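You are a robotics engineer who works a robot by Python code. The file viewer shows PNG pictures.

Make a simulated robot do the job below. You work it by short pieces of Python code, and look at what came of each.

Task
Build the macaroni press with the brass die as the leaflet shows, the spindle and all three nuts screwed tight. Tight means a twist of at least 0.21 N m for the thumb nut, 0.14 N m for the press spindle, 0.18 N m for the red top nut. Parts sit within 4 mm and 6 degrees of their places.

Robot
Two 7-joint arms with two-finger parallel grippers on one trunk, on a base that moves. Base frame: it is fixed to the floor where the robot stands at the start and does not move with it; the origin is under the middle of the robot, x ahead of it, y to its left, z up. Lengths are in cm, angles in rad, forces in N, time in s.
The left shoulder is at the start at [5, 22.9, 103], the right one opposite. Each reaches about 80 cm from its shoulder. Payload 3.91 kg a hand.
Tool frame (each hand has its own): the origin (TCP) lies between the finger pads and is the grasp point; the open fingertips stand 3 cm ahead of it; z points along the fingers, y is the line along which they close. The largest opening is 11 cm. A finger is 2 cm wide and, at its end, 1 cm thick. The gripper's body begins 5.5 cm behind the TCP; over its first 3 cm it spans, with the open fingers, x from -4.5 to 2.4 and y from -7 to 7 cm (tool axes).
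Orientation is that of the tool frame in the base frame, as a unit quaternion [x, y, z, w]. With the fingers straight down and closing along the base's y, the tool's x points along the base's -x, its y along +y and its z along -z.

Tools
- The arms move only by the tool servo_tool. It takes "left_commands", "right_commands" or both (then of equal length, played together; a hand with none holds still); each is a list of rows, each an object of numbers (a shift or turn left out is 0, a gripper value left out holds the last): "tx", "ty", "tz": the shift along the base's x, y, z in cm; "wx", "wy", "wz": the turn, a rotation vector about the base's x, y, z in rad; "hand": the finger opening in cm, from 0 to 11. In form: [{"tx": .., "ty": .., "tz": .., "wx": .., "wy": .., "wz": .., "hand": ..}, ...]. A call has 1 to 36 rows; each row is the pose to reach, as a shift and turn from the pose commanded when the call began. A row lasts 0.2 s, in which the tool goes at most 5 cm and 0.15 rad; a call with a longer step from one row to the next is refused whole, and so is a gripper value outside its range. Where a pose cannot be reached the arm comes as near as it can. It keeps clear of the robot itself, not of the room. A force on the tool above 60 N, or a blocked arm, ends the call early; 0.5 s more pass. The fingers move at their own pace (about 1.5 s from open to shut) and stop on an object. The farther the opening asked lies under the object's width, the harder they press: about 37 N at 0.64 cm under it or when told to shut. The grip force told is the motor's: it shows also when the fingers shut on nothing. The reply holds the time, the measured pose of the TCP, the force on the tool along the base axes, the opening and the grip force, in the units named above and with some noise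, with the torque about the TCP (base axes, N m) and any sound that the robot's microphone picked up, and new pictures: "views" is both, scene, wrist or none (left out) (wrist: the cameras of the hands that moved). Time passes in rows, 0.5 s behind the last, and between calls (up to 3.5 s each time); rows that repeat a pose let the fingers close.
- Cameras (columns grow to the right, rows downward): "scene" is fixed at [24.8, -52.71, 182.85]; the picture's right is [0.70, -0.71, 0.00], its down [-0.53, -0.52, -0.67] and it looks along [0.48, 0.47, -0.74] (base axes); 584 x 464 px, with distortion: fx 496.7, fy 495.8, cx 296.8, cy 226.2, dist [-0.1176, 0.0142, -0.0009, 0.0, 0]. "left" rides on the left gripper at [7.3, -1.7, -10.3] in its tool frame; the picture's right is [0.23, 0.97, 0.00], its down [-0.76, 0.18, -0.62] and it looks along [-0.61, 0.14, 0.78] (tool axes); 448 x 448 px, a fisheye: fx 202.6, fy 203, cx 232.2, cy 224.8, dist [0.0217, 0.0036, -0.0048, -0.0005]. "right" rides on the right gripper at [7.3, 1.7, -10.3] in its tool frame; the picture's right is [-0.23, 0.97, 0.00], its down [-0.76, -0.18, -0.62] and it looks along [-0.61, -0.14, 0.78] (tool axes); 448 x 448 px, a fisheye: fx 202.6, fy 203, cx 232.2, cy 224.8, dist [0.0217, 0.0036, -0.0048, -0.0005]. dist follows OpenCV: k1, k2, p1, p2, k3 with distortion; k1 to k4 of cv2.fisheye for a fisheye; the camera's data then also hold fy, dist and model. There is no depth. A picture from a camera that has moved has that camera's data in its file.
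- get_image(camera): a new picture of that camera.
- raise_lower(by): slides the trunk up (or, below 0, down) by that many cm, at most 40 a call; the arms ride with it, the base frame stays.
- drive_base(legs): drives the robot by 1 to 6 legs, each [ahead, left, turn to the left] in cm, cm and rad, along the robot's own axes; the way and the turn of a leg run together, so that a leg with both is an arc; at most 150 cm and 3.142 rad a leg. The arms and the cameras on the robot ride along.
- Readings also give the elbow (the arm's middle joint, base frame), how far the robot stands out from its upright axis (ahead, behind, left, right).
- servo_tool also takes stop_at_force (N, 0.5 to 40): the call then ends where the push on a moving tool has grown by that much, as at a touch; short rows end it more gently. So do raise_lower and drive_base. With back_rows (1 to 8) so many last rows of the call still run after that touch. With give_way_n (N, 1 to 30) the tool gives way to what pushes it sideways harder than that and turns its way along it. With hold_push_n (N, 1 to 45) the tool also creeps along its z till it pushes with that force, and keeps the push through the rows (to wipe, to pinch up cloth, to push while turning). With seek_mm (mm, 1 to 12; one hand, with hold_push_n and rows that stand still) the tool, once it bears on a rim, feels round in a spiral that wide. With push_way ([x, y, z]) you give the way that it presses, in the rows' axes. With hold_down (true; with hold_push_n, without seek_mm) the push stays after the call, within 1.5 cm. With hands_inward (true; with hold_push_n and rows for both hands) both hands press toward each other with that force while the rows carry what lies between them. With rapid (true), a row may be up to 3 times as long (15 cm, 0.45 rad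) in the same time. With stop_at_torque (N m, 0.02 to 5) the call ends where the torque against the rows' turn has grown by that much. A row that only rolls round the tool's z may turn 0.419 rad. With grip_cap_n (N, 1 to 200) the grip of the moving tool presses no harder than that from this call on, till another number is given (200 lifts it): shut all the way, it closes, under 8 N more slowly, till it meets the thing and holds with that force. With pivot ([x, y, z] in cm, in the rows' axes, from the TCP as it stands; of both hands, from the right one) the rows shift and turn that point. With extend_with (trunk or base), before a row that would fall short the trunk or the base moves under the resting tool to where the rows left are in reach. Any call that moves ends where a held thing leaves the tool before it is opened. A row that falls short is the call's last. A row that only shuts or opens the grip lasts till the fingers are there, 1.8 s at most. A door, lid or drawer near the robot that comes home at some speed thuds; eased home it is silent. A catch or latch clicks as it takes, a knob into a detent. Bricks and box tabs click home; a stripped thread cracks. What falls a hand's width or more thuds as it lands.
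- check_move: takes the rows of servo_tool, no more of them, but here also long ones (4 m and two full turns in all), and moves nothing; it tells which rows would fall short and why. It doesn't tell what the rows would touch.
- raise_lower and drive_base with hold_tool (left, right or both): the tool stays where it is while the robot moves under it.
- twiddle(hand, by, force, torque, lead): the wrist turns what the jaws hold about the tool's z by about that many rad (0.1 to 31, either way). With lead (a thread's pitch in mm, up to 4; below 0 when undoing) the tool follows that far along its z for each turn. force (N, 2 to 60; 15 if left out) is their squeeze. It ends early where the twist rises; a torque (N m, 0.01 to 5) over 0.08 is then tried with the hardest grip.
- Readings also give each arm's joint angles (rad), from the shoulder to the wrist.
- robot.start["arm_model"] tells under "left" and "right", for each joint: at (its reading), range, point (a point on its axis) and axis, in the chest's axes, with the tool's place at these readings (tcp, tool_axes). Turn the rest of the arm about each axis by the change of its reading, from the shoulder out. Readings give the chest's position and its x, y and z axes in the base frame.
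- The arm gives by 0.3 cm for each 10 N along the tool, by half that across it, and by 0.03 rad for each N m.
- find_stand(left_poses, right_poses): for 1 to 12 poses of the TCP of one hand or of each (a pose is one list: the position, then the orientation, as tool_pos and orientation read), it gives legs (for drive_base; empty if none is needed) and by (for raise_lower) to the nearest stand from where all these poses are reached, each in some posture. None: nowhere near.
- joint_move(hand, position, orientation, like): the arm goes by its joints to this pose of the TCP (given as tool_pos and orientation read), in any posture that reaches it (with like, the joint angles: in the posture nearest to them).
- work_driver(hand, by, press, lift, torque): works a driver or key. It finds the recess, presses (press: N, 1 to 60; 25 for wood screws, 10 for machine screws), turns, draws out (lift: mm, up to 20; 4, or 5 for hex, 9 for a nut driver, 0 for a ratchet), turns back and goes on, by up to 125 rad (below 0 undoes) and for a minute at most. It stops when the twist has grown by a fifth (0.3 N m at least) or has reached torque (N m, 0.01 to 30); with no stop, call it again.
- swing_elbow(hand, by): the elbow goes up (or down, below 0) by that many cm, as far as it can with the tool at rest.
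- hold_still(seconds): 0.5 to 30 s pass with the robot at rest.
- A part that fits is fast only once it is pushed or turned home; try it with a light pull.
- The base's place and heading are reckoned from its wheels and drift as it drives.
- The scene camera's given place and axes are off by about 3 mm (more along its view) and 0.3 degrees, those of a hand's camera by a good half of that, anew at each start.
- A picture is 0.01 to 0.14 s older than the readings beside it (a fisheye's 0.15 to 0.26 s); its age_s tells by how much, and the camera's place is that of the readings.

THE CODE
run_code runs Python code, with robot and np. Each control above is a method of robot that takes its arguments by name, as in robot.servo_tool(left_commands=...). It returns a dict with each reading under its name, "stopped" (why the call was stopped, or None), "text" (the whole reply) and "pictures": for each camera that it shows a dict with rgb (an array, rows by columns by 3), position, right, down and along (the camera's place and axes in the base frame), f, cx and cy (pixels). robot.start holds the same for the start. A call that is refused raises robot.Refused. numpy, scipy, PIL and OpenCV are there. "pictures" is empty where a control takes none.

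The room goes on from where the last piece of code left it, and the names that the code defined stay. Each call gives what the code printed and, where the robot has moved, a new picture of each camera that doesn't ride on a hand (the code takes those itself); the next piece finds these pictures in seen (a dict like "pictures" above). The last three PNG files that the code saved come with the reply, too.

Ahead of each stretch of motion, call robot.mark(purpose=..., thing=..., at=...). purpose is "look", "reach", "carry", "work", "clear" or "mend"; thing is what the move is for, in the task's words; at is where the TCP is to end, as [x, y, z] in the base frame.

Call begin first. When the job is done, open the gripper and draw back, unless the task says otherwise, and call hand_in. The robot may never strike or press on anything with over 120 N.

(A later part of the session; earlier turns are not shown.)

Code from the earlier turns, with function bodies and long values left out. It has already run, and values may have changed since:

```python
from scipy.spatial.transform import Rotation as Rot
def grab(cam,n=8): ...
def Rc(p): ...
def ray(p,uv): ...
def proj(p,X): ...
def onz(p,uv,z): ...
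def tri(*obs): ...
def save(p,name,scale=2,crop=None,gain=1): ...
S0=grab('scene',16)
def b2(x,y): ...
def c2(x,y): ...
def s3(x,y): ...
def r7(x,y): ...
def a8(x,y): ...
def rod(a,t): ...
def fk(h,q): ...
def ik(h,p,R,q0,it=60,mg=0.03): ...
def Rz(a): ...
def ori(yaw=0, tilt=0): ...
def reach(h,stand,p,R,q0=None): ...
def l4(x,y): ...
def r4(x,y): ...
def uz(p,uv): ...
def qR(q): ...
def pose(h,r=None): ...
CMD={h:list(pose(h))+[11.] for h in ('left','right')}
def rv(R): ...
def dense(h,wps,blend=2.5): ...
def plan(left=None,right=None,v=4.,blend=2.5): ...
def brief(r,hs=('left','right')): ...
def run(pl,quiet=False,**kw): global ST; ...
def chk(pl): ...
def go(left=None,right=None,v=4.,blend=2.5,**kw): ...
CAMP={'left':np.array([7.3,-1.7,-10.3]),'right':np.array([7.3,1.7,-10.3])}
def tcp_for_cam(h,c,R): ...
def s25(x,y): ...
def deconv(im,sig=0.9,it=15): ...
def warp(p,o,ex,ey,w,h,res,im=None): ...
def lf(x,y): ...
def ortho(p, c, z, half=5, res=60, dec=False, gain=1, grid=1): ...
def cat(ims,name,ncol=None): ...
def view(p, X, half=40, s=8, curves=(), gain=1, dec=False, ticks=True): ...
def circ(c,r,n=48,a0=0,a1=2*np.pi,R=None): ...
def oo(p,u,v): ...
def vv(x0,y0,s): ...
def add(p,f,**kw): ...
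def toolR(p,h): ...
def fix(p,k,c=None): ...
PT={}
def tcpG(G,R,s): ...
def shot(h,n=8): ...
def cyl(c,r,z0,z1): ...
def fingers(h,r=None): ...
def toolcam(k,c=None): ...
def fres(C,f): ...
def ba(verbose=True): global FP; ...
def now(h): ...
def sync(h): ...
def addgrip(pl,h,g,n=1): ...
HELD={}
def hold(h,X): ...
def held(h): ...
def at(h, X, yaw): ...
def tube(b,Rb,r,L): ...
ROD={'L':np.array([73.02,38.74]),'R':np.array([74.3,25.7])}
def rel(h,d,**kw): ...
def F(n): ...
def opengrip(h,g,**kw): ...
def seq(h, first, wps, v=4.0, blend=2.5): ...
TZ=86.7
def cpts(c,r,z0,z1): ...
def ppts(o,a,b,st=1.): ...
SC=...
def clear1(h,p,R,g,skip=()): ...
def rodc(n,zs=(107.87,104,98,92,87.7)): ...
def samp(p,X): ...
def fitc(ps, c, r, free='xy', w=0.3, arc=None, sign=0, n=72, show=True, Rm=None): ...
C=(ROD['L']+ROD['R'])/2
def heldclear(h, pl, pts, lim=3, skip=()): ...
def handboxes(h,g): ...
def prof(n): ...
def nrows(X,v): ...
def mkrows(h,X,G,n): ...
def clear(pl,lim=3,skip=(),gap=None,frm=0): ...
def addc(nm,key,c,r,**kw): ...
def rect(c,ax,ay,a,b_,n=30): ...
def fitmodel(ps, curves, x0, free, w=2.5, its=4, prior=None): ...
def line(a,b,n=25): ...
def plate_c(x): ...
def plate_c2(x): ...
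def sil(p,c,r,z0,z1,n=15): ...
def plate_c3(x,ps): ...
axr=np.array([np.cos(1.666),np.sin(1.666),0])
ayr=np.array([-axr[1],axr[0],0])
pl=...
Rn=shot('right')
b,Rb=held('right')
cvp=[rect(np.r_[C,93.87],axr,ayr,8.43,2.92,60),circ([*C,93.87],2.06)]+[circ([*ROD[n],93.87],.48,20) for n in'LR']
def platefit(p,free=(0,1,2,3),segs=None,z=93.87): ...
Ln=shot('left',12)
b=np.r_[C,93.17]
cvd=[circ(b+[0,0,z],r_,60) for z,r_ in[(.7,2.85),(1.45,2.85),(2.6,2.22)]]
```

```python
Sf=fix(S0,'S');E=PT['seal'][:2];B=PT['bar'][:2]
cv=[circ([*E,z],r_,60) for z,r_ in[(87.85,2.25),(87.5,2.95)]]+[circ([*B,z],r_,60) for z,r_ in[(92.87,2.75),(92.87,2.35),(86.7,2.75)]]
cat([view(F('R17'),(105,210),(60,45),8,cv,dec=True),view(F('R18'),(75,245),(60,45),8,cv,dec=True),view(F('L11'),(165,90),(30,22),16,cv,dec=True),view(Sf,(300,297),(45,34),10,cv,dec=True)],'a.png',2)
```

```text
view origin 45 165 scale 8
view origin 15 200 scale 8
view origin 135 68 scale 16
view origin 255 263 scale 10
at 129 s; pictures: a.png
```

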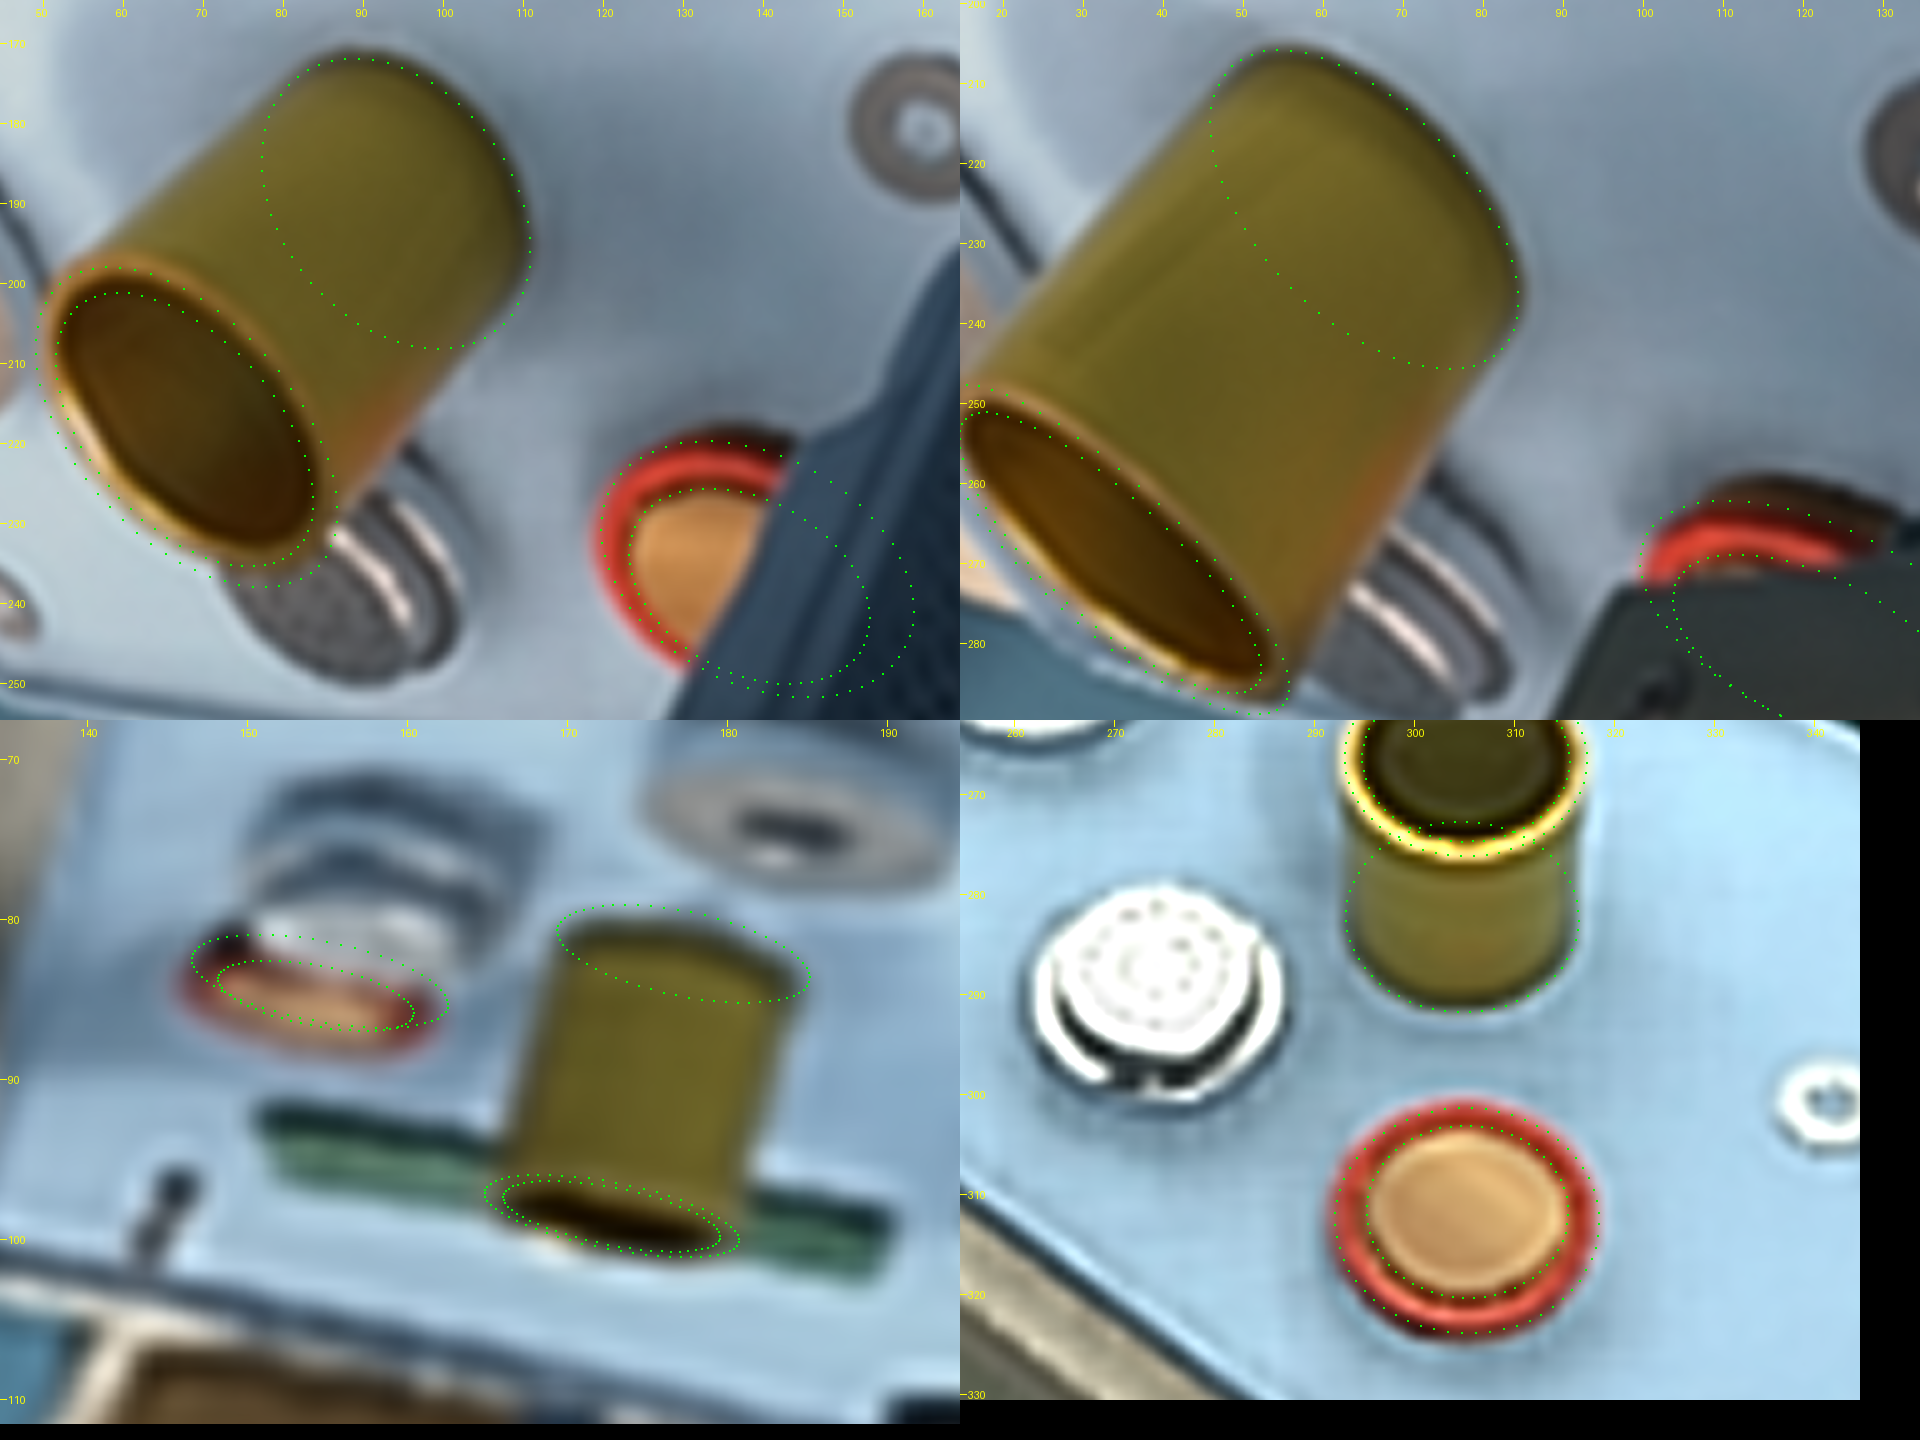

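View /workdir/runs/start0/a.png

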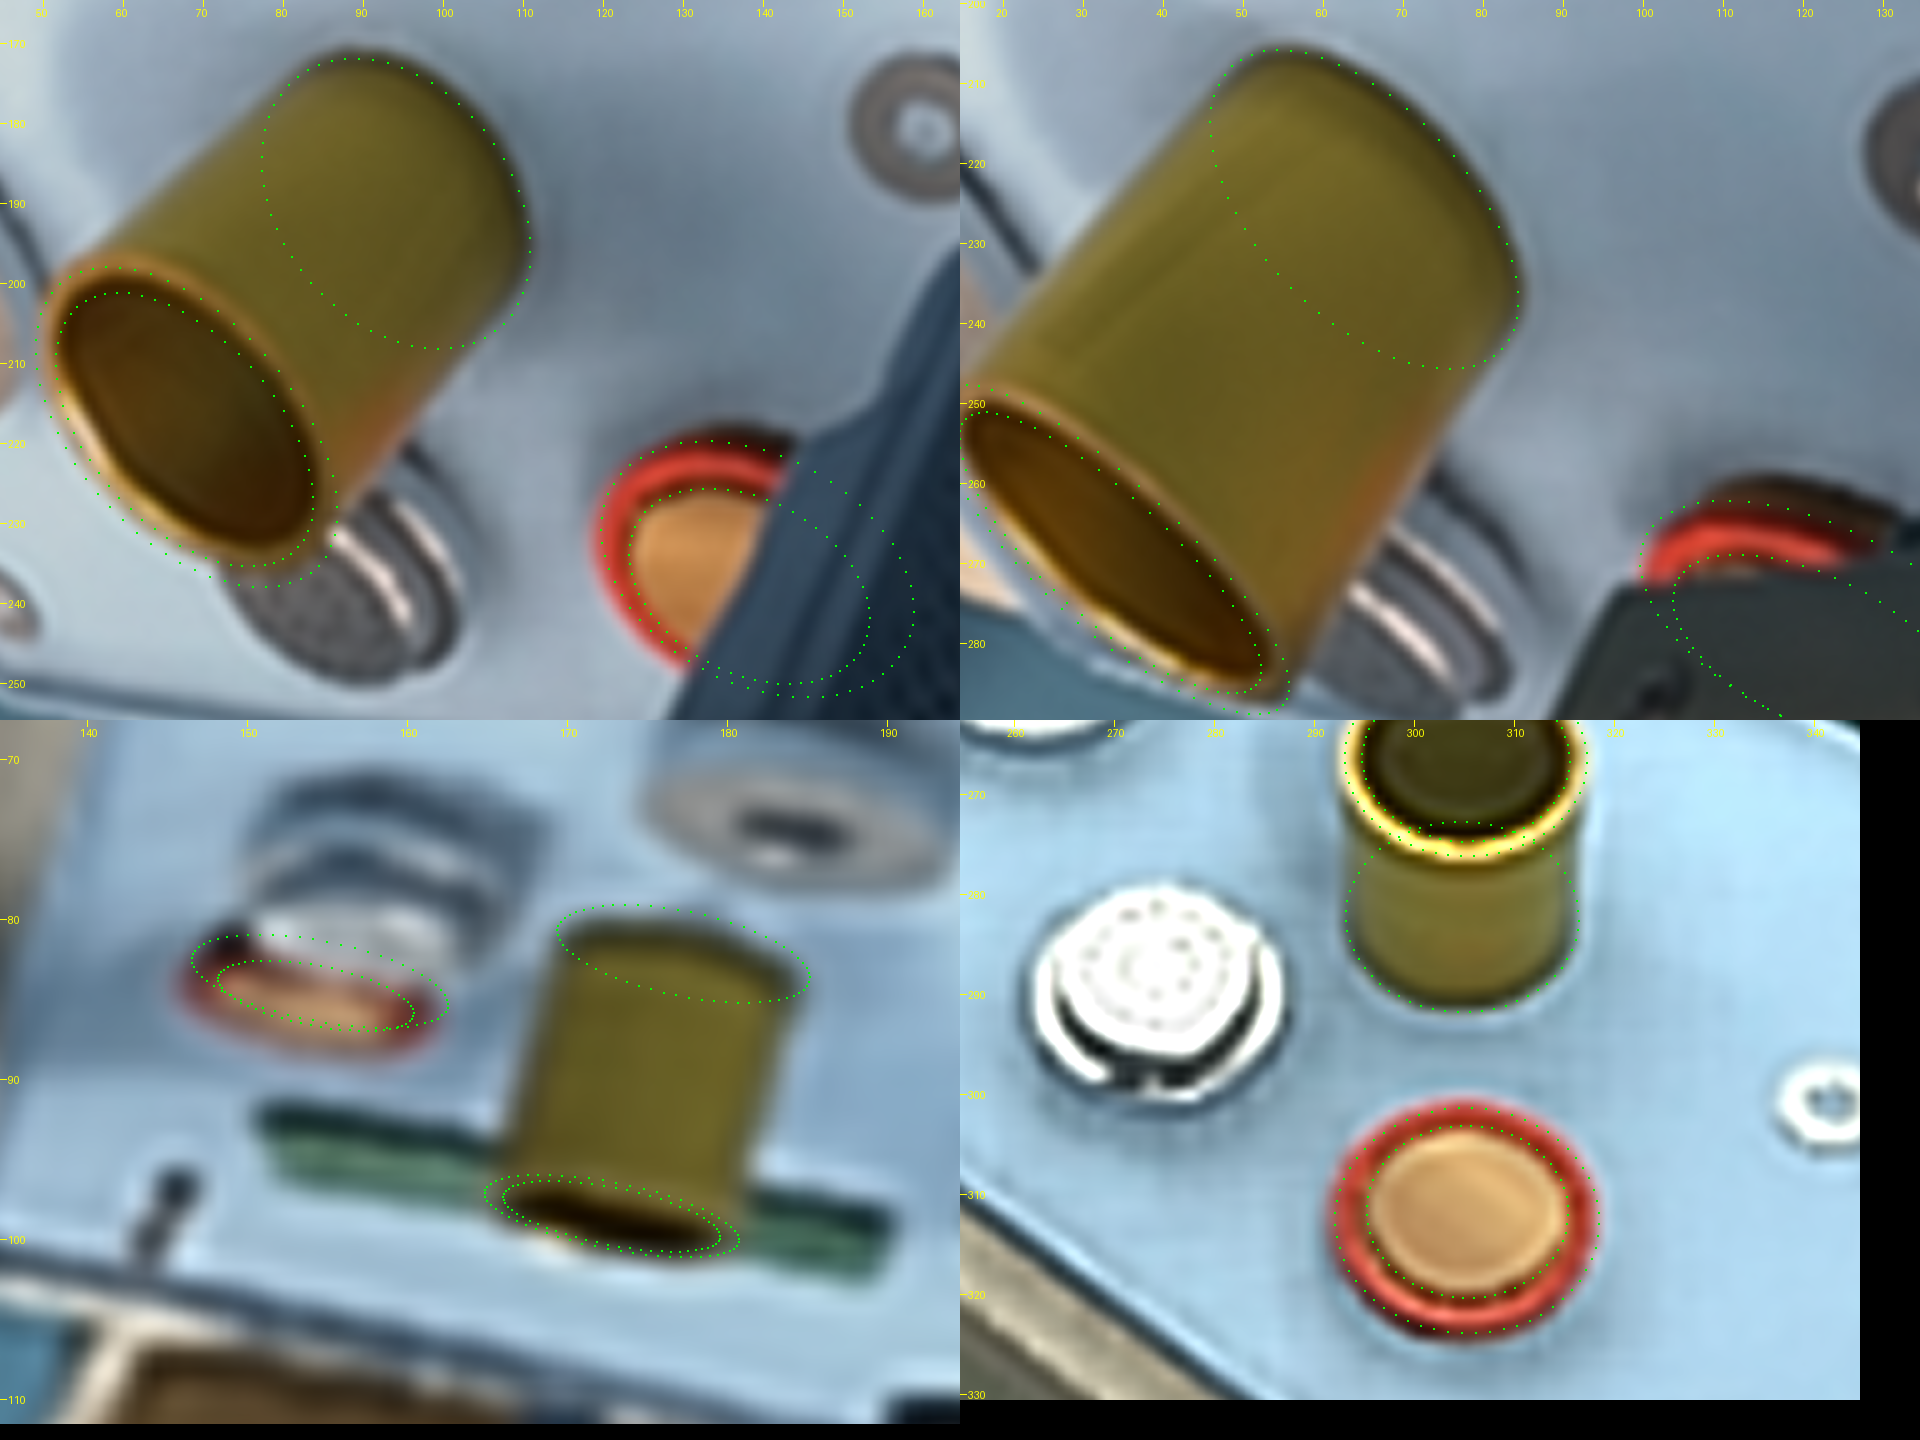

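```python
SC['diep']=cpts(C,2.85,93.9,95.9)
p=CMD['right'][0].copy();RE=ori(-2.35);E=np.array([69.72,-11.72])
pl=seq('right',7.2,[(p+[0,0,18],None),([78,14,113],ori(-2.25)),([74,-7,105],RE),([*E,100],RE),([*E,95.5],RE,7.8)],v=4.5,blend=2)
m=clear(pl,3,frm=1);chk(pl)
```

```text
right clearances {'diep': (0.7, 'tip+', 2), 'plate': (0.8, 'tip-', 2), 'rodL': (2.0, 'body', 3), 'rodR': (2.1, 'motor', 3)}
20 rows: every row is in reach
at 129 s; pictures: scene
```

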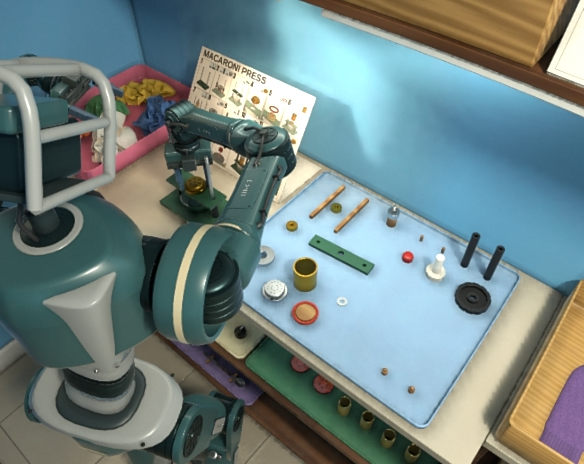

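```python
robot.mark(purpose='reach',thing='red seal ring',at=[69.7,-11.7,90.3])
r=run(pl)
Rn=shot('right');Ln=shot('left',12);print(Rn['name'],Ln['name'],now('right')[0]-CMD['right'][0])
cvd=[circ([*C,93.95+z],r_,60) for z,r_ in[(0,2.85),(.75,2.85),(1.9,2.22)]]
view(Ln,(230,68),(35,25),16,cvd,gain=1.3,dec=True).rotate(180).save('a.png')
a=fitc(Rn,[*E,87.7],2.95,'xyr',w=.25);a2=fitc(Rn,[*E,87.85],2.25,'xyr',w=.2,sign=-1)
view(Rn,(200,140),(120,90),6,[circ(a[:3],a[3]),circ(a2[:3],a2[3])]).save('b.png')
```

```text
right [69.83, -11.63, 95.42] [0.922, 0.387, 0.001, -0.001] F [0.4, -0.6, -0.2] T [-0.01, -0.01, 0.04] gap 7.85 0.2 q [1.602, 1.7, -1.913, 2.485, -1.824, 1.384, 0.574] elb [62.13, -40.33, 120.39]
t 134.1 chest [30.92, 4.0, 121.03] stopped: None ["right joints allow a turn about the tool's z of: [2.443, -3.491]", 'stops so far: 1']
R30 L22 [-0.13 -0.1  -0.13]
view origin 195 43 scale 16
circle [69.379, -11.717, 87.7, 2.946] n 72 mad 0.02
circle [69.373, -11.691, 87.85, 2.155] n 72 mad 0.02
view origin 80 50 scale 6
at 134 s; pictures: scene, a.png, b.png
```

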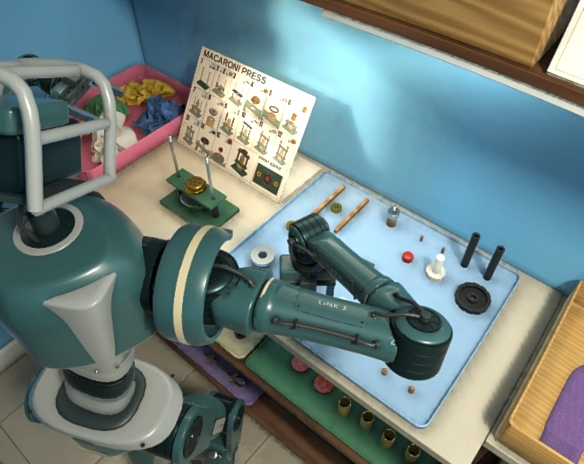

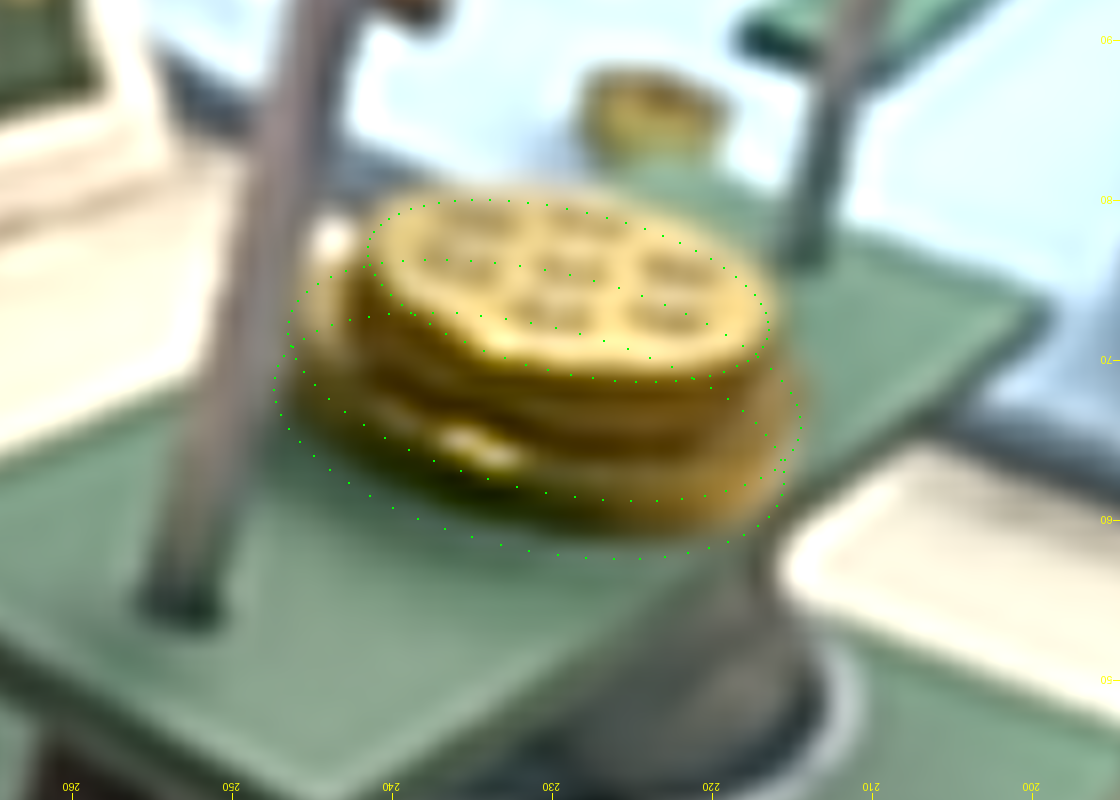

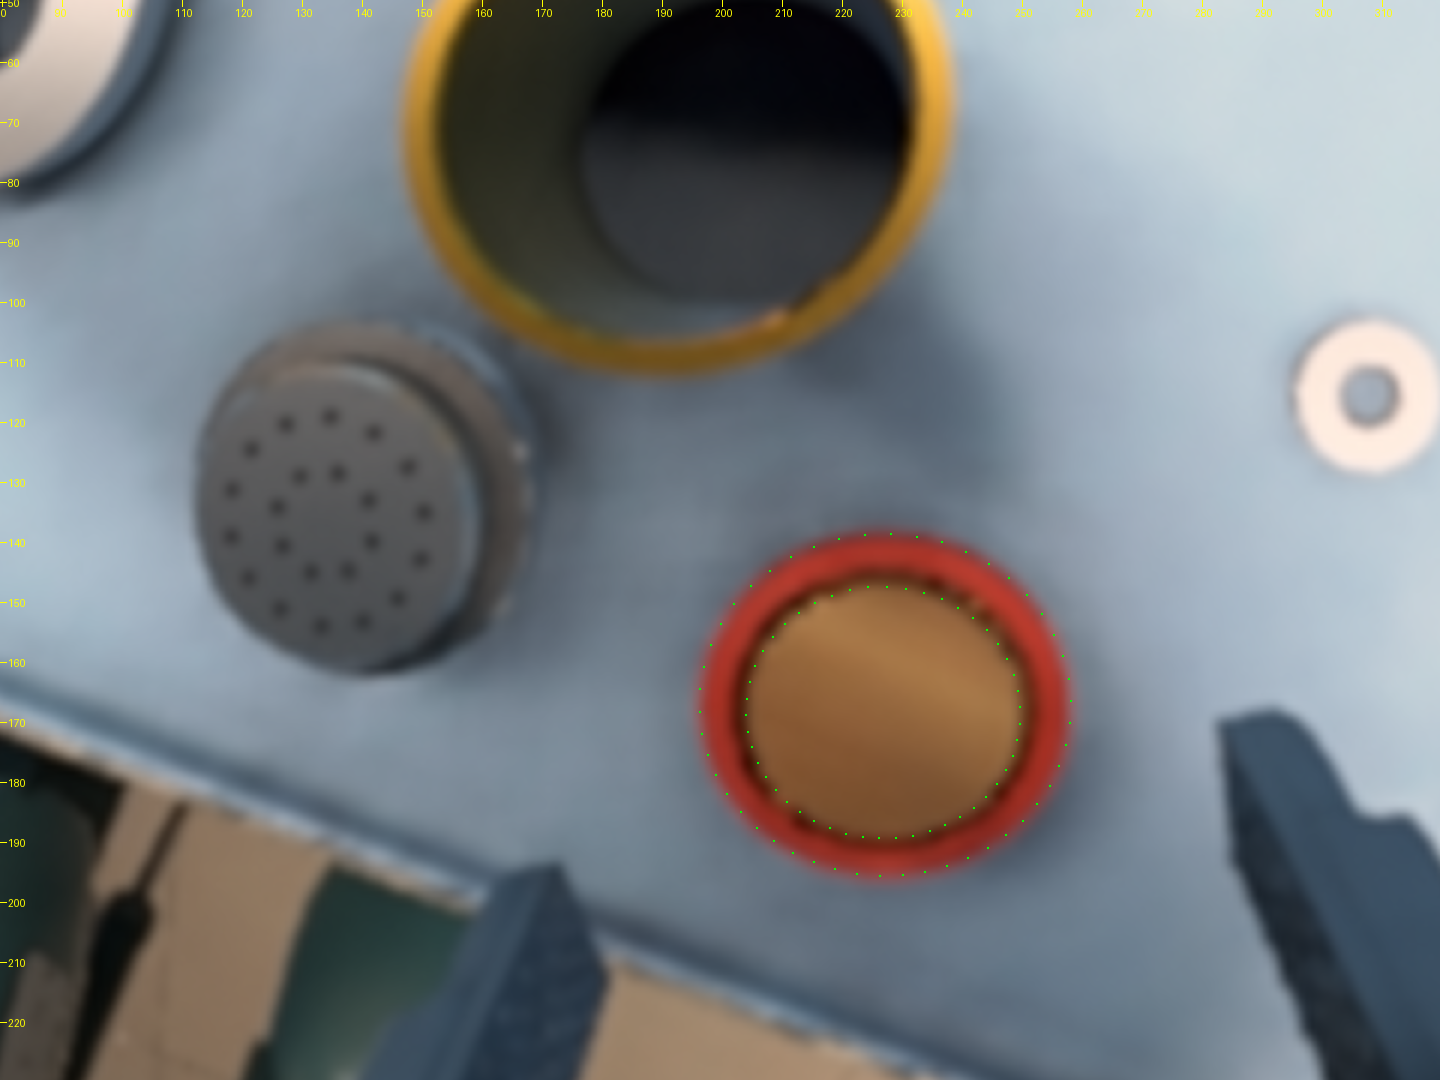

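```python
sync('right');E=np.array([69.42,-11.68])
r=run(addgrip(plan(right=[([*E,90.32],RE,7.4)],v=2),'right',0),grip_cap_n=12)
Rn=shot('right');pz=now('right')[0];print(pz,CMD['right'][0])
a=fitc(Rn,[*E,87.75],2.95,'xyr',w=.25,arc=[(-60,60),(130,230)]);a2=fitc(Rn,[*E,87.9],2.16,'xyr',w=.2,sign=-1)
a_=fitc([F('R30'),Rn],[*E,87.9],2.16,'xyzr',w=.2,sign=-1)
view(Rn,(225,190),(80,60),8,[circ(a[:3],a[3]),circ(a2[:3],a2[3])]).save('b.png')
```

```text
right [69.62, -11.6, 90.38] [0.922, 0.387, 0.001, -0.001] F [0.3, 0.3, 0.5] T [-0.04, 0.03, -0.02] gap 5.79 10.2 q [1.482, 1.625, -2.011, 2.419, -1.983, 1.225, 0.628] elb [63.88, -39.13, 120.42]
t 136.7 chest [30.92, 4.0, 121.03] stopped: None ["right joints allow a turn about the tool's z of: [2.269, -3.491]", 'stops so far: 1']
[ 69.76 -11.75  90.43] [ 69.42 -11.68  90.32]
circle [69.667, -11.806, 87.75, 3.006] n 44 mad 0.016
circle [69.591, -11.69, 87.9, 2.169] n 71 mad 0.018
circle [69.254, -11.837, 87.284, 2.263] n 143 mad 0.033
view origin 145 130 scale 8
at 137 s; pictures: scene, b.png
```

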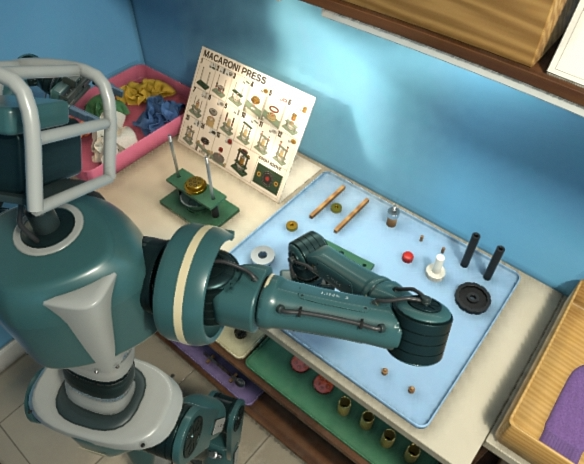

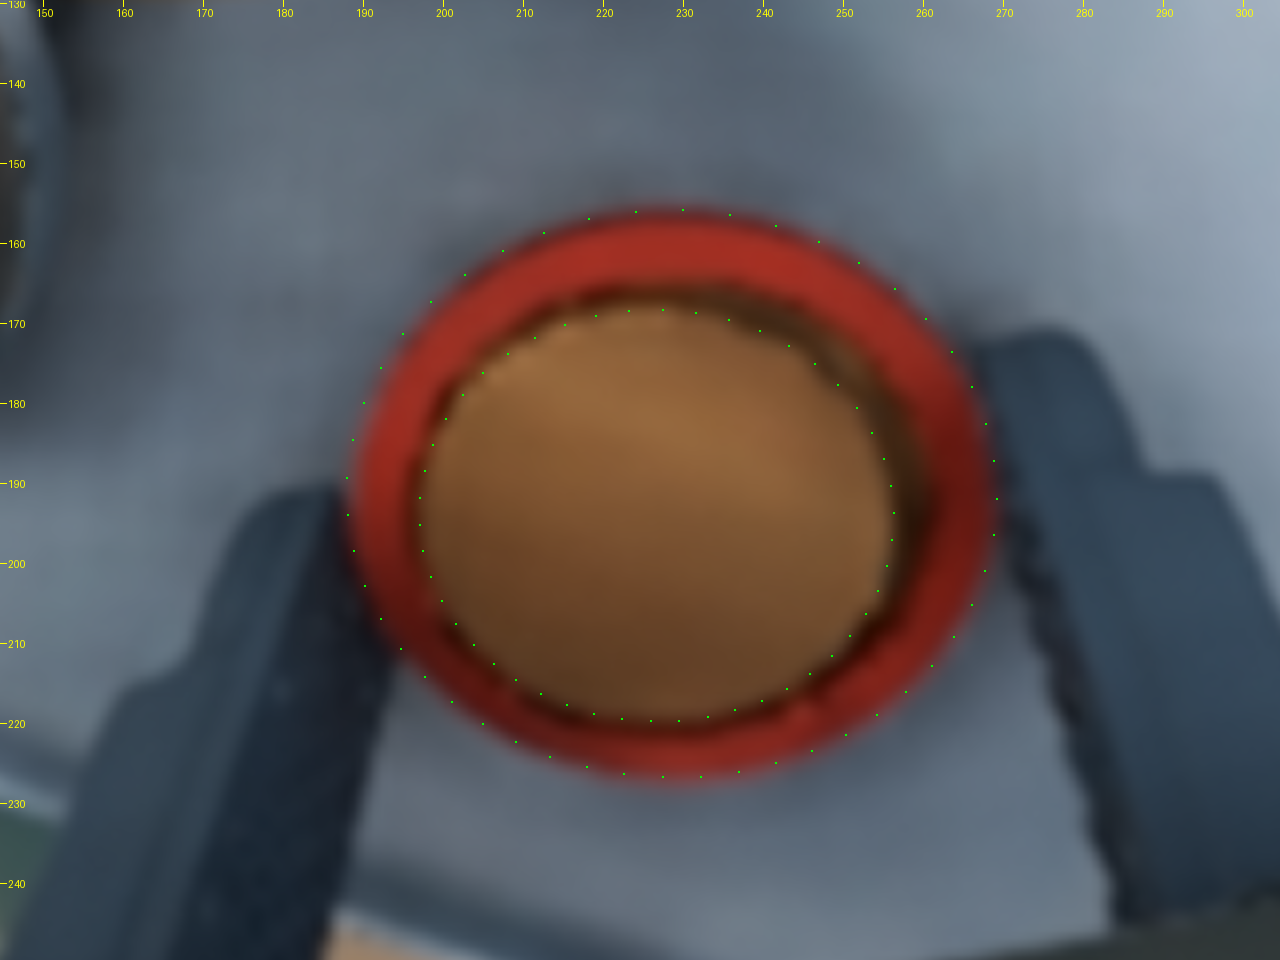

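```python
hold('right',[69.77,-11.72,88.0]);SC['seal']=cpts(E,2.6,TZ,88);print(HELD['right'][0])
Y=-2.19+2.35;p0=CMD['right'][0]
pl=plan(right=[(p0+[0,0,10],None),at('right',[76,4,108],.05),at('right',[75,20,113],.1),at('right',[*C,112.5],Y),at('right',[*C,104],Y),at('right',[*C,97.2],Y)],blend=2)
m=clear(pl,3,gap=5.8,frm=1);heldclear('right',pl,cpts([0,0],2.95,-.3,.3));chk(pl)
robot.mark(purpose='carry',thing='red seal ring',at=[73.6,32.2,97.4])
r=run(pl)
Rn=shot('right');Ln=shot('left',12);print(Rn['name'],Ln['name'],now('right')[0]-CMD['right'][0])
b,Rb=held('right');print(b,np.degrees(rv(Rb)))
cvd=[circ([*C,93.95+z],r_,60) for z,r_ in[(.75,2.85),(1.9,2.22)]]+[circ(b,2.92,60)]
view(Ln,(228,75),(35,25),16,cvd,gain=1.3,dec=True).rotate(180).save('a.png')
view(Rn,(225,180),(110,85),7,cvp+cvd,gain=1.3).save('b.png')
```

```text
[ 0.02 -0.01  2.43]
right clearances {'diep': (0.7, 'tip-', 21), 'seal': (1.4, 'tip+', 2), 'rodR': (1.9, 'motor', 20), 'rodL': (2.2, 'body', 20), 'steel': (2.8, 'tip-', 2), 'plate': (2.8, 'tip-', 21)}
held clearances {'table': (1.6, 1), 'seal': (0.3, 1), 'diep': (1.0, 21)}
21 rows: every row is in reach
right [73.78, 32.03, 99.61] [0.889, 0.458, 0.001, 0.002] F [-0.5, 0.4, 0.1] T [0.0, 0.01, -0.01] gap 5.79 10.0 q [1.648, 0.106, -1.784, 1.227, -1.431, 1.408, 0.705] elb [74.35, 2.63, 123.65]
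t 141.4 chest [31.02, 4.08, 121.25] stopped: None ["right joints allow a turn about the tool's z of: [2.269, -3.665]", 'stops so far: 1']
R32 L23 [ 0.1  -0.14  0.01]
[73.69 32.02 97.21] [-0.18  0.02  9.14]
view origin 193 50 scale 16
view origin 115 95 scale 7
at 141 s; pictures: scene, a.png, b.png
```

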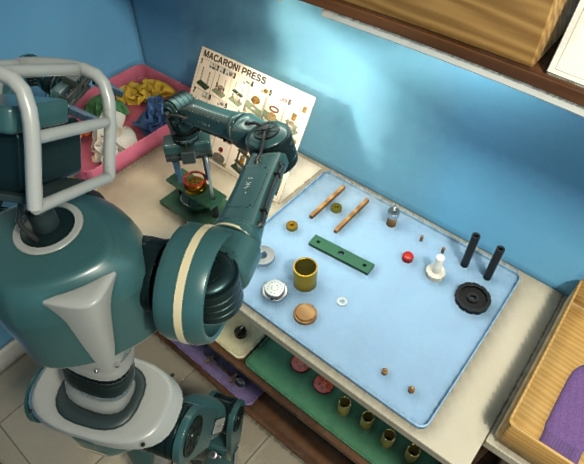

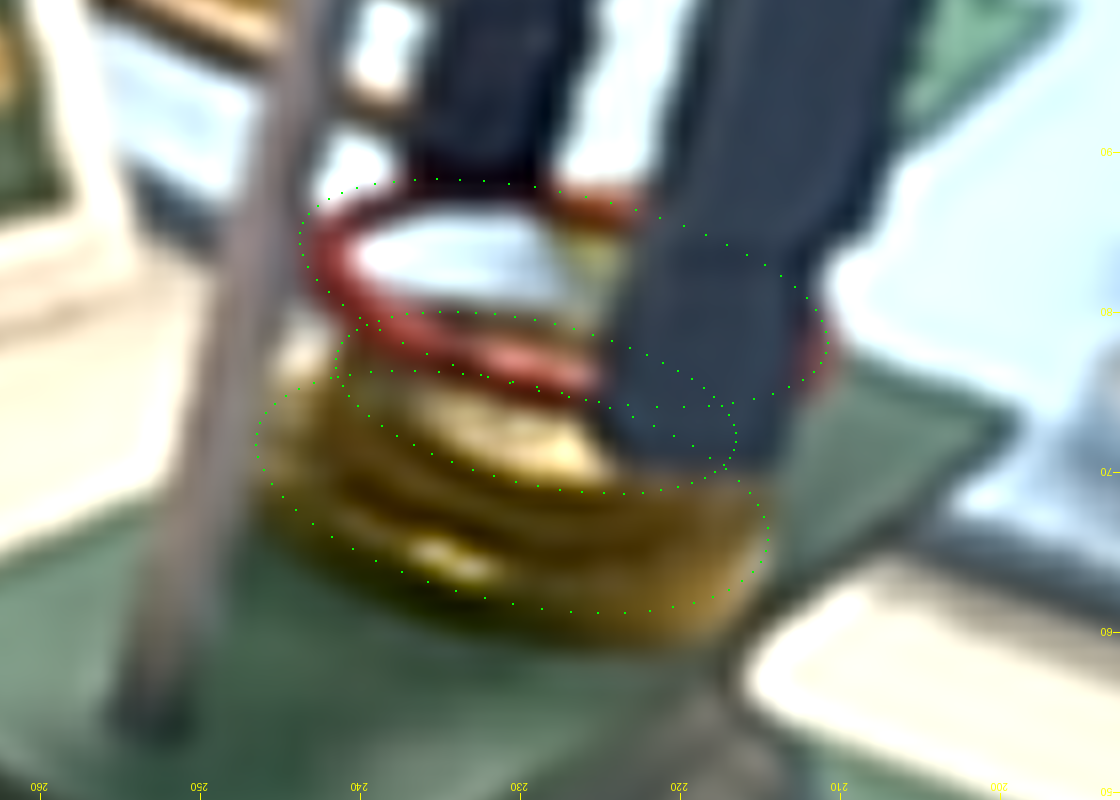

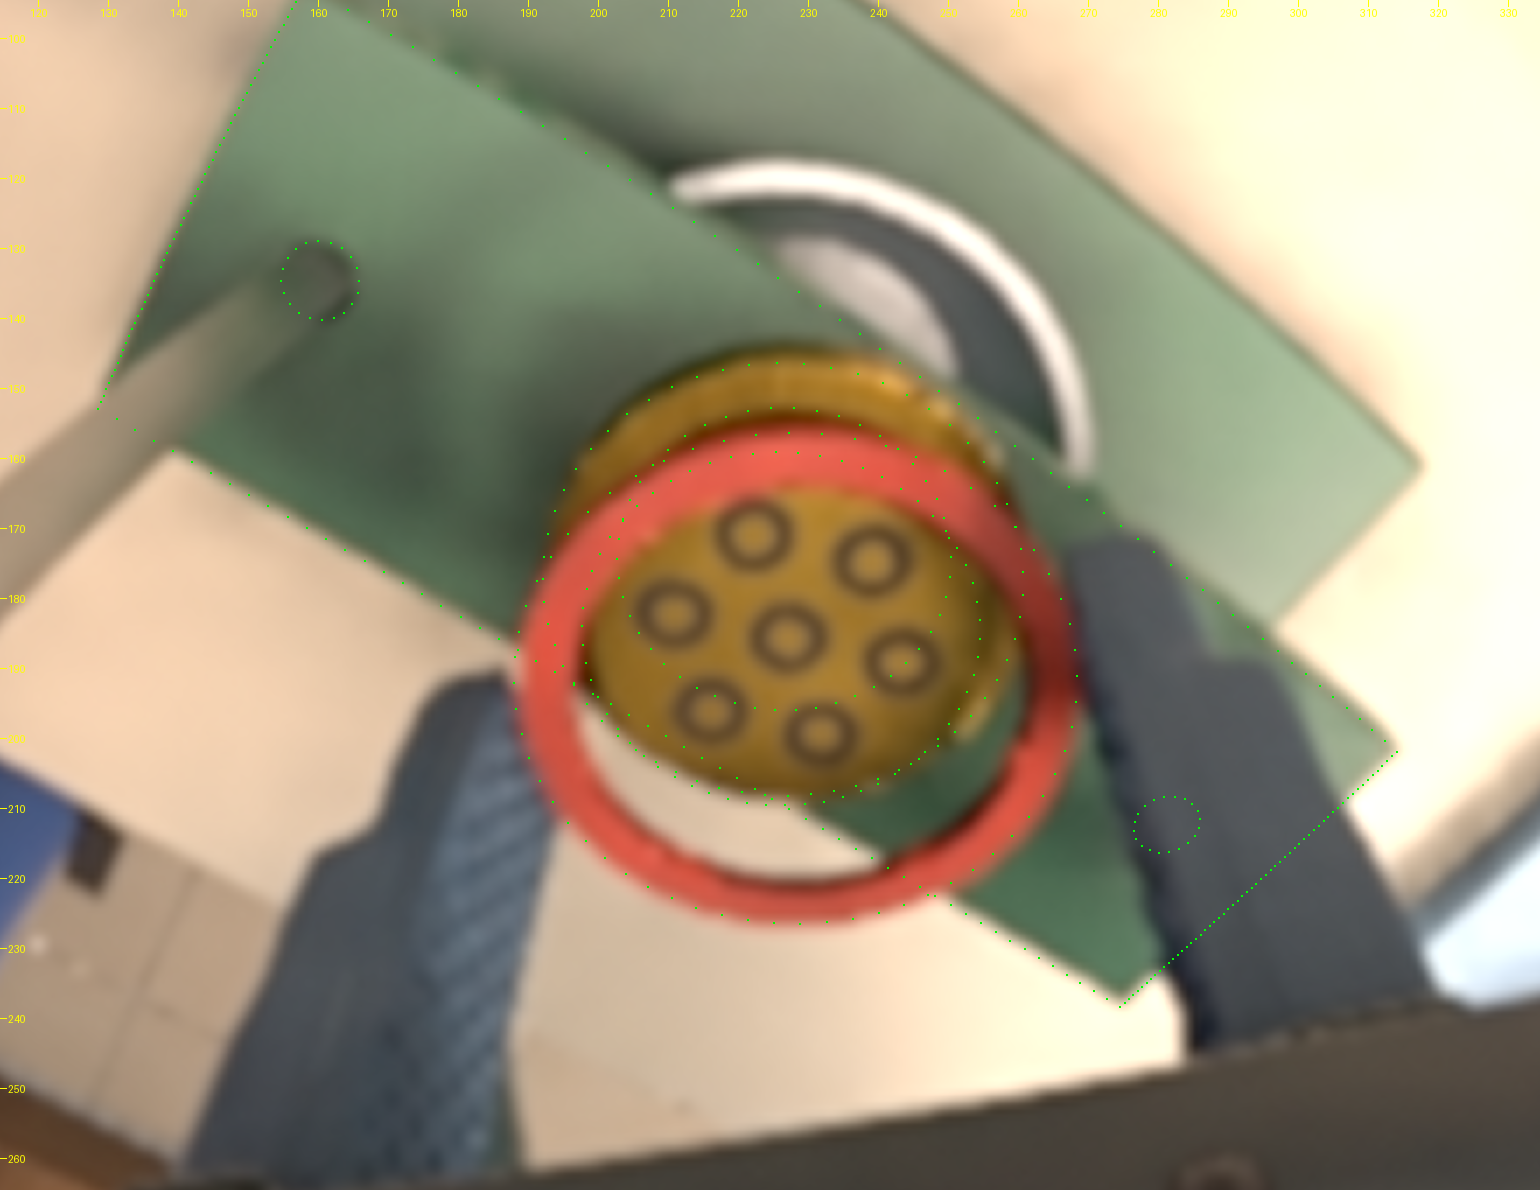

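```python
a2=fitc(Rn,[*C,95.9],.42,'xyr',w=.14,sign=1)
d=a2[:2]-[73.64,31.96];print(d)
r=run(plan(right=[rel('right',[*d,-.5]),rel('right',[*d,-2.5])],v=.45,blend=0),stop_at_force=4)
print(held('right')[0])
Rn=shot('right');Ln=shot('left',12)
view(Ln,(228,70),(35,25),16,gain=1.3,dec=True).rotate(180).save('a.png');view(Rn,(225,190),(80,60),7,gain=1.3).save('b.png')
```

```text
circle [73.678, 32.136, 95.9, 0.43] n 72 mad 0.009
[0.04 0.18]
right [73.8, 32.37, 98.17] [0.889, 0.458, 0.001, 0.003] F [-0.2, 0.0, -0.1] T [0.02, 0.01, 0.02] gap 5.78 9.9 q [1.623, 0.096, -1.794, 1.206, -1.447, 1.389, 0.698] elb [74.43, 2.75, 122.73]
t 143.2 chest [31.01, 4.07, 121.25] stopped: stopped in row 7 (right hand): the force on the tool changed by as much as was asked; the commanded pose now lies on the row's line, as far along as the tool got ["right joints allow a turn about the tool's z of: [2.269, -3.665]", 'stops so far: 1', "stopped in row 7 (right hand): the force on the tool changed by as much as was asked; the commanded pose now lies on the row's line, as far along as the tool got"]
[73.68 32.14 95.91]
view origin 193 45 scale 16
view origin 145 130 scale 7
at 143 s; pictures: scene, a.png, b.png
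```

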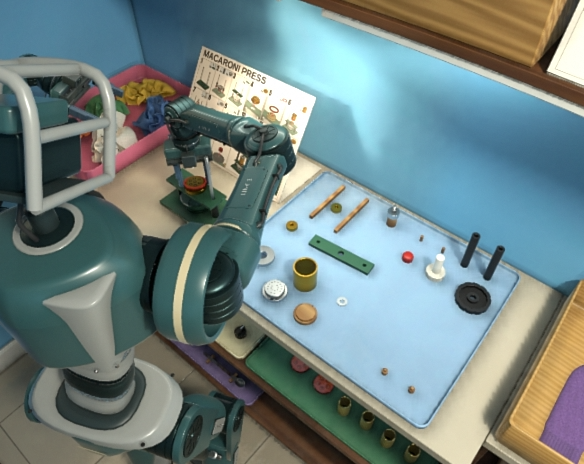

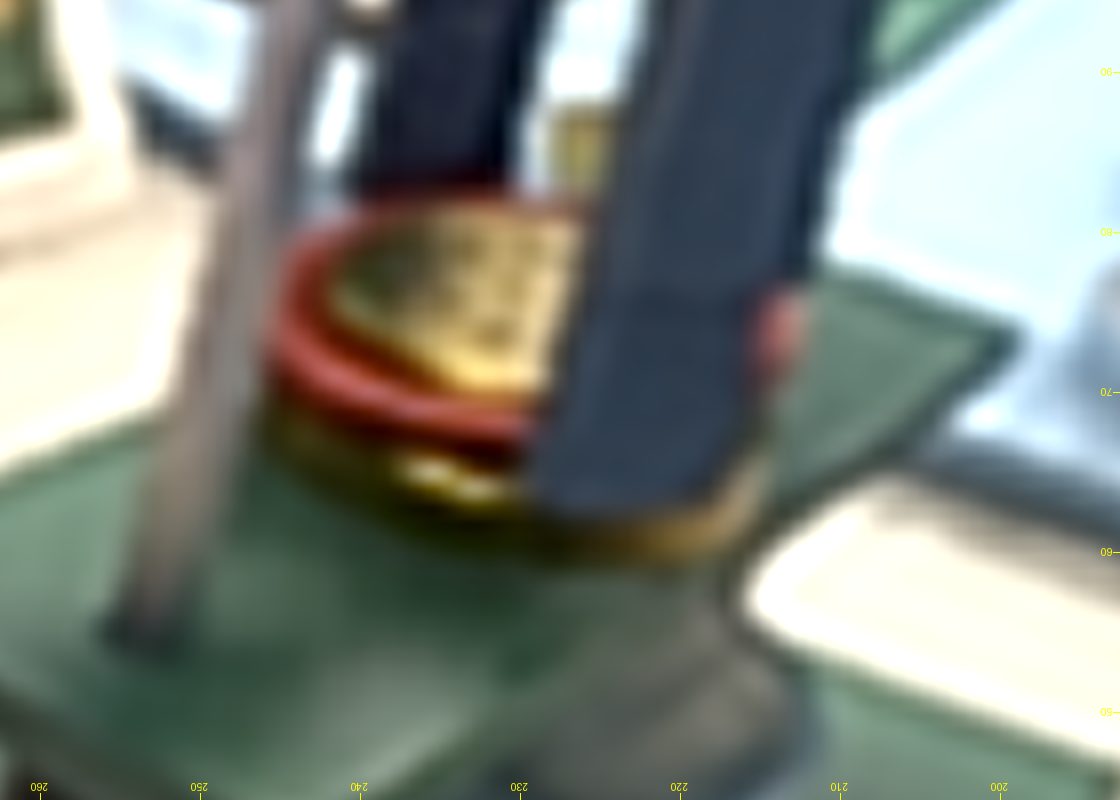

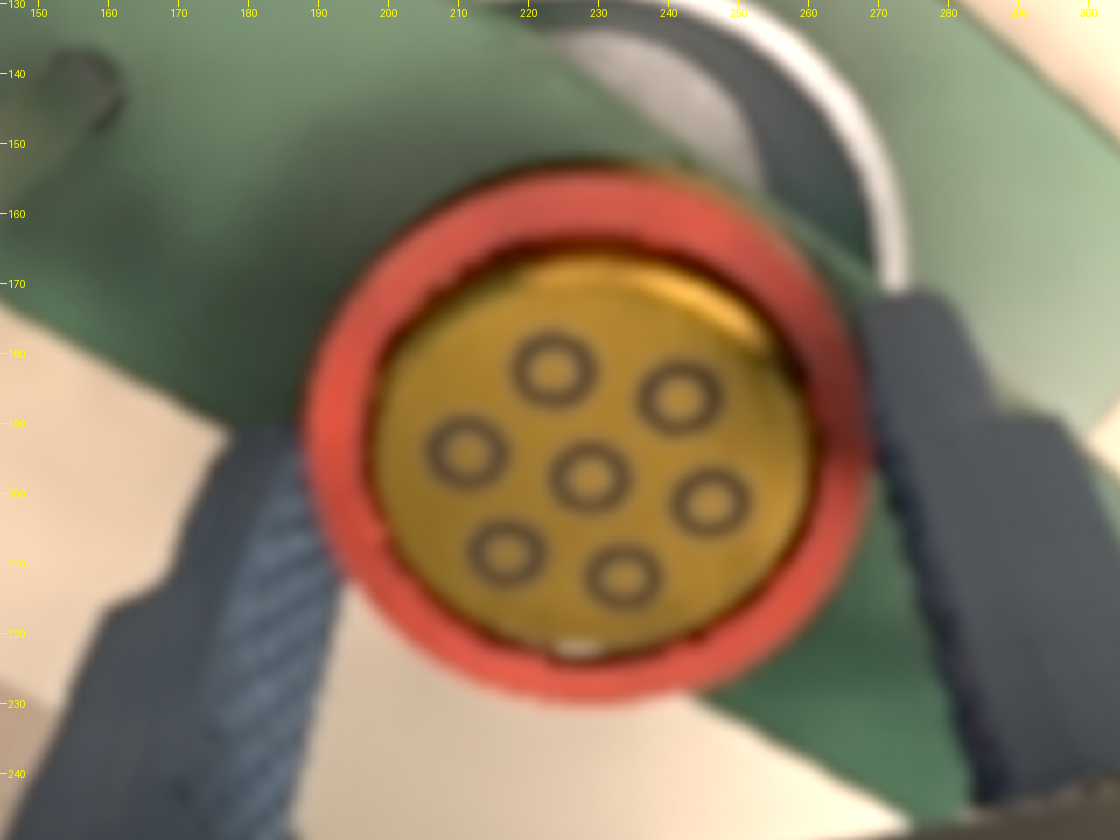

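```python
p,R=now('right');print('tcp',p)
def tool_pt(X): return R.T@(np.array(X)-p)
# depth of the die's top from the size of its hole pattern
def diefit(pic,c,free,rp=1.33,ph=None):
    def cs(x): return [(circ(x[:3]+(0 if k==6 else 1)*x[4]*np.array([np.cos(x[3]+k*np.pi/3),np.sin(x[3]+k*np.pi/3),0]),x[5],20),[0],0) for k in range(7)]
    if ph is None:
        t=np.linspace(0,np.pi/3,30,endpoint=False)
        sc=[np.mean([samp(pic,circ(np.array(c)+rp*np.array([np.cos(a+k*np.pi/3),np.sin(a+k*np.pi/3),0]),.33,16)).mean() for k in range(6)]) for a in t];ph=t[np.argmin(sc)]
    return fitmodel([pic],cs,[*c,ph,rp,.44],free,w=.8)
x27=diefit(F('R27'),[97.758,-10.5,89.35],[0,1,3,4,5]);print(x27)
xd=diefit(Rn,[73.68,32.14,95.9],[0,1,2,3,5],rp=x27[4]);print(xd,tool_pt(xd[:3]))
def torus_sil(pic,c,Rr,R0,rt,side,n=60,a0=0,a1=2*np.pi):
    t=np.linspace(a0,a1,n,endpoint=False);e=np.c_[np.cos(t),np.sin(t),0*t]@Rr.T;tg=np.c_[-np.sin(t),np.cos(t),0*t]@Rr.T
    P=c+R0*e;nn=np.cross(tg,P-pic['position']);nn/=np.linalg.norm(nn,axis=1,keepdims=True);nn*=np.sign((nn*e).sum(1))[:,None]
    return P+side*rt*nn
def ringfit(pic,x0,free,Rt):
    def cs(x):
        Rr=Rt@Rot.from_rotvec([x[3],x[4],0]).as_matrix();return [(torus_sil(pic,x[:3],Rr,x[5],x[6],s),[0],0) for s in(1,-1)]
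    return fitmodel([pic],cs,x0,free,w=2.5,its=5)
P32=F('R32');R32=toolR(P32,'right');p32=P32['position']-R32@CAMP['right']
x=ringfit(P32,[73.65,31.97,97.05,0,0,2.62,.3],[0,1,2,4,6],R32);print('ring before',x,R32.T@(x[:3]-p32))
x2=ringfit(Rn,[73.65,32.1,95.7,0,-.15,2.62,x[6]],[0,1,2,4],R);print('ring now',x2,tool_pt(x2[:3]))
x2=ringfit(Rn,[73.65,32.1,95.7,0,.15,2.62,x[6]],[0,1,2,4],R);print('ring now',x2,tool_pt(x2[:3]))
```

```text
tcp [73.68 32.12 98.35]
fit [(20, -0.05, 0.05), (20, -0.0, 0.05), (20, 0.08, 0.08), (20, -0.0, 0.06), (20, -0.0, 0.05), (20, -0.0, 0.06), (20, -0.0, 0.05)]
[ 97.76 -10.5   89.35   0.79   1.29   0.43]
fit [(20, -0.09, 0.31), (20, -0.03, 0.27), (20, -0.0, 0.33), (20, 0.01, 0.34), (20, 0.03, 0.23), (20, 0.04, 0.25), (20, 0.03, 0.21)]
[73.6  32.02 95.92  1.    1.29  0.33] [-0.12 -0.01  2.43]
fit [(60, 0.0, 0.39), (60, -0.0, 0.28)]
ring before [73.88 32.05 97.5   0.    0.04  2.62  0.27] [ 0.35 -0.09  2.12]
fit [(60, -0.05, 0.3), (60, 0.01, 0.46)]
ring now [73.83 32.2  96.23  0.   -0.13  2.62  0.27] [0.16 0.07 2.12]
fit [(60, -0.79, 1.1), (60, 0.12, 0.79)]
ring now [73.86 32.24 96.21  0.    0.17  2.62  0.27] [0.2  0.07 2.14]
at 143 s; pictures: none, as the robot has not moved
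```

```python
robot.mark(purpose='work',thing='red seal ring',at=[73.6,32.1,97.5])
d=-.09*R[:,0]-.04*R[:,1]
rows=[dict(tx=float(d[0]),ty=float(d[1]),tz=float(z)) for z in(0,-.15,-.35,-.55,-.75,-.9,-1.0)]
r=run({'right_commands':rows},stop_at_force=6)
print(now('right')[0])
Rn=shot('right');Ln=shot('left',12)
view(Ln,(228,70),(35,25),16,gain=1.3,dec=True).rotate(180).save('a.png');view(Rn,(225,190),(80,60),7,gain=1.3).save('b.png')
```

```text
right [73.74, 32.32, 97.72] [0.889, 0.458, 0.001, 0.003] F [-0.3, 1.2, 0.8] T [0.01, -0.01, 0.04] gap 5.78 10.0 q [1.614, 0.096, -1.798, 1.208, -1.454, 1.381, 0.702] elb [73.93, 2.52, 122.07]
t 145.2 chest [31.01, 4.07, 121.25] stopped: stopped in row 7 (right hand): the force on the tool changed by as much as was asked; the commanded pose now lies on the row's line, as far along as the tool got ["right joints allow a turn about the tool's z of: [2.269, -3.665]", 'stops so far: 1', "stopped in row 7 (right hand): the force on the tool changed by as much as was asked; the commanded pose now lies on the row's line, as far along as the tool got"]
[73.74 32.17 97.84]
view origin 193 45 scale 16
view origin 145 130 scale 7
at 145 s; pictures: scene, a.png, b.png
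```

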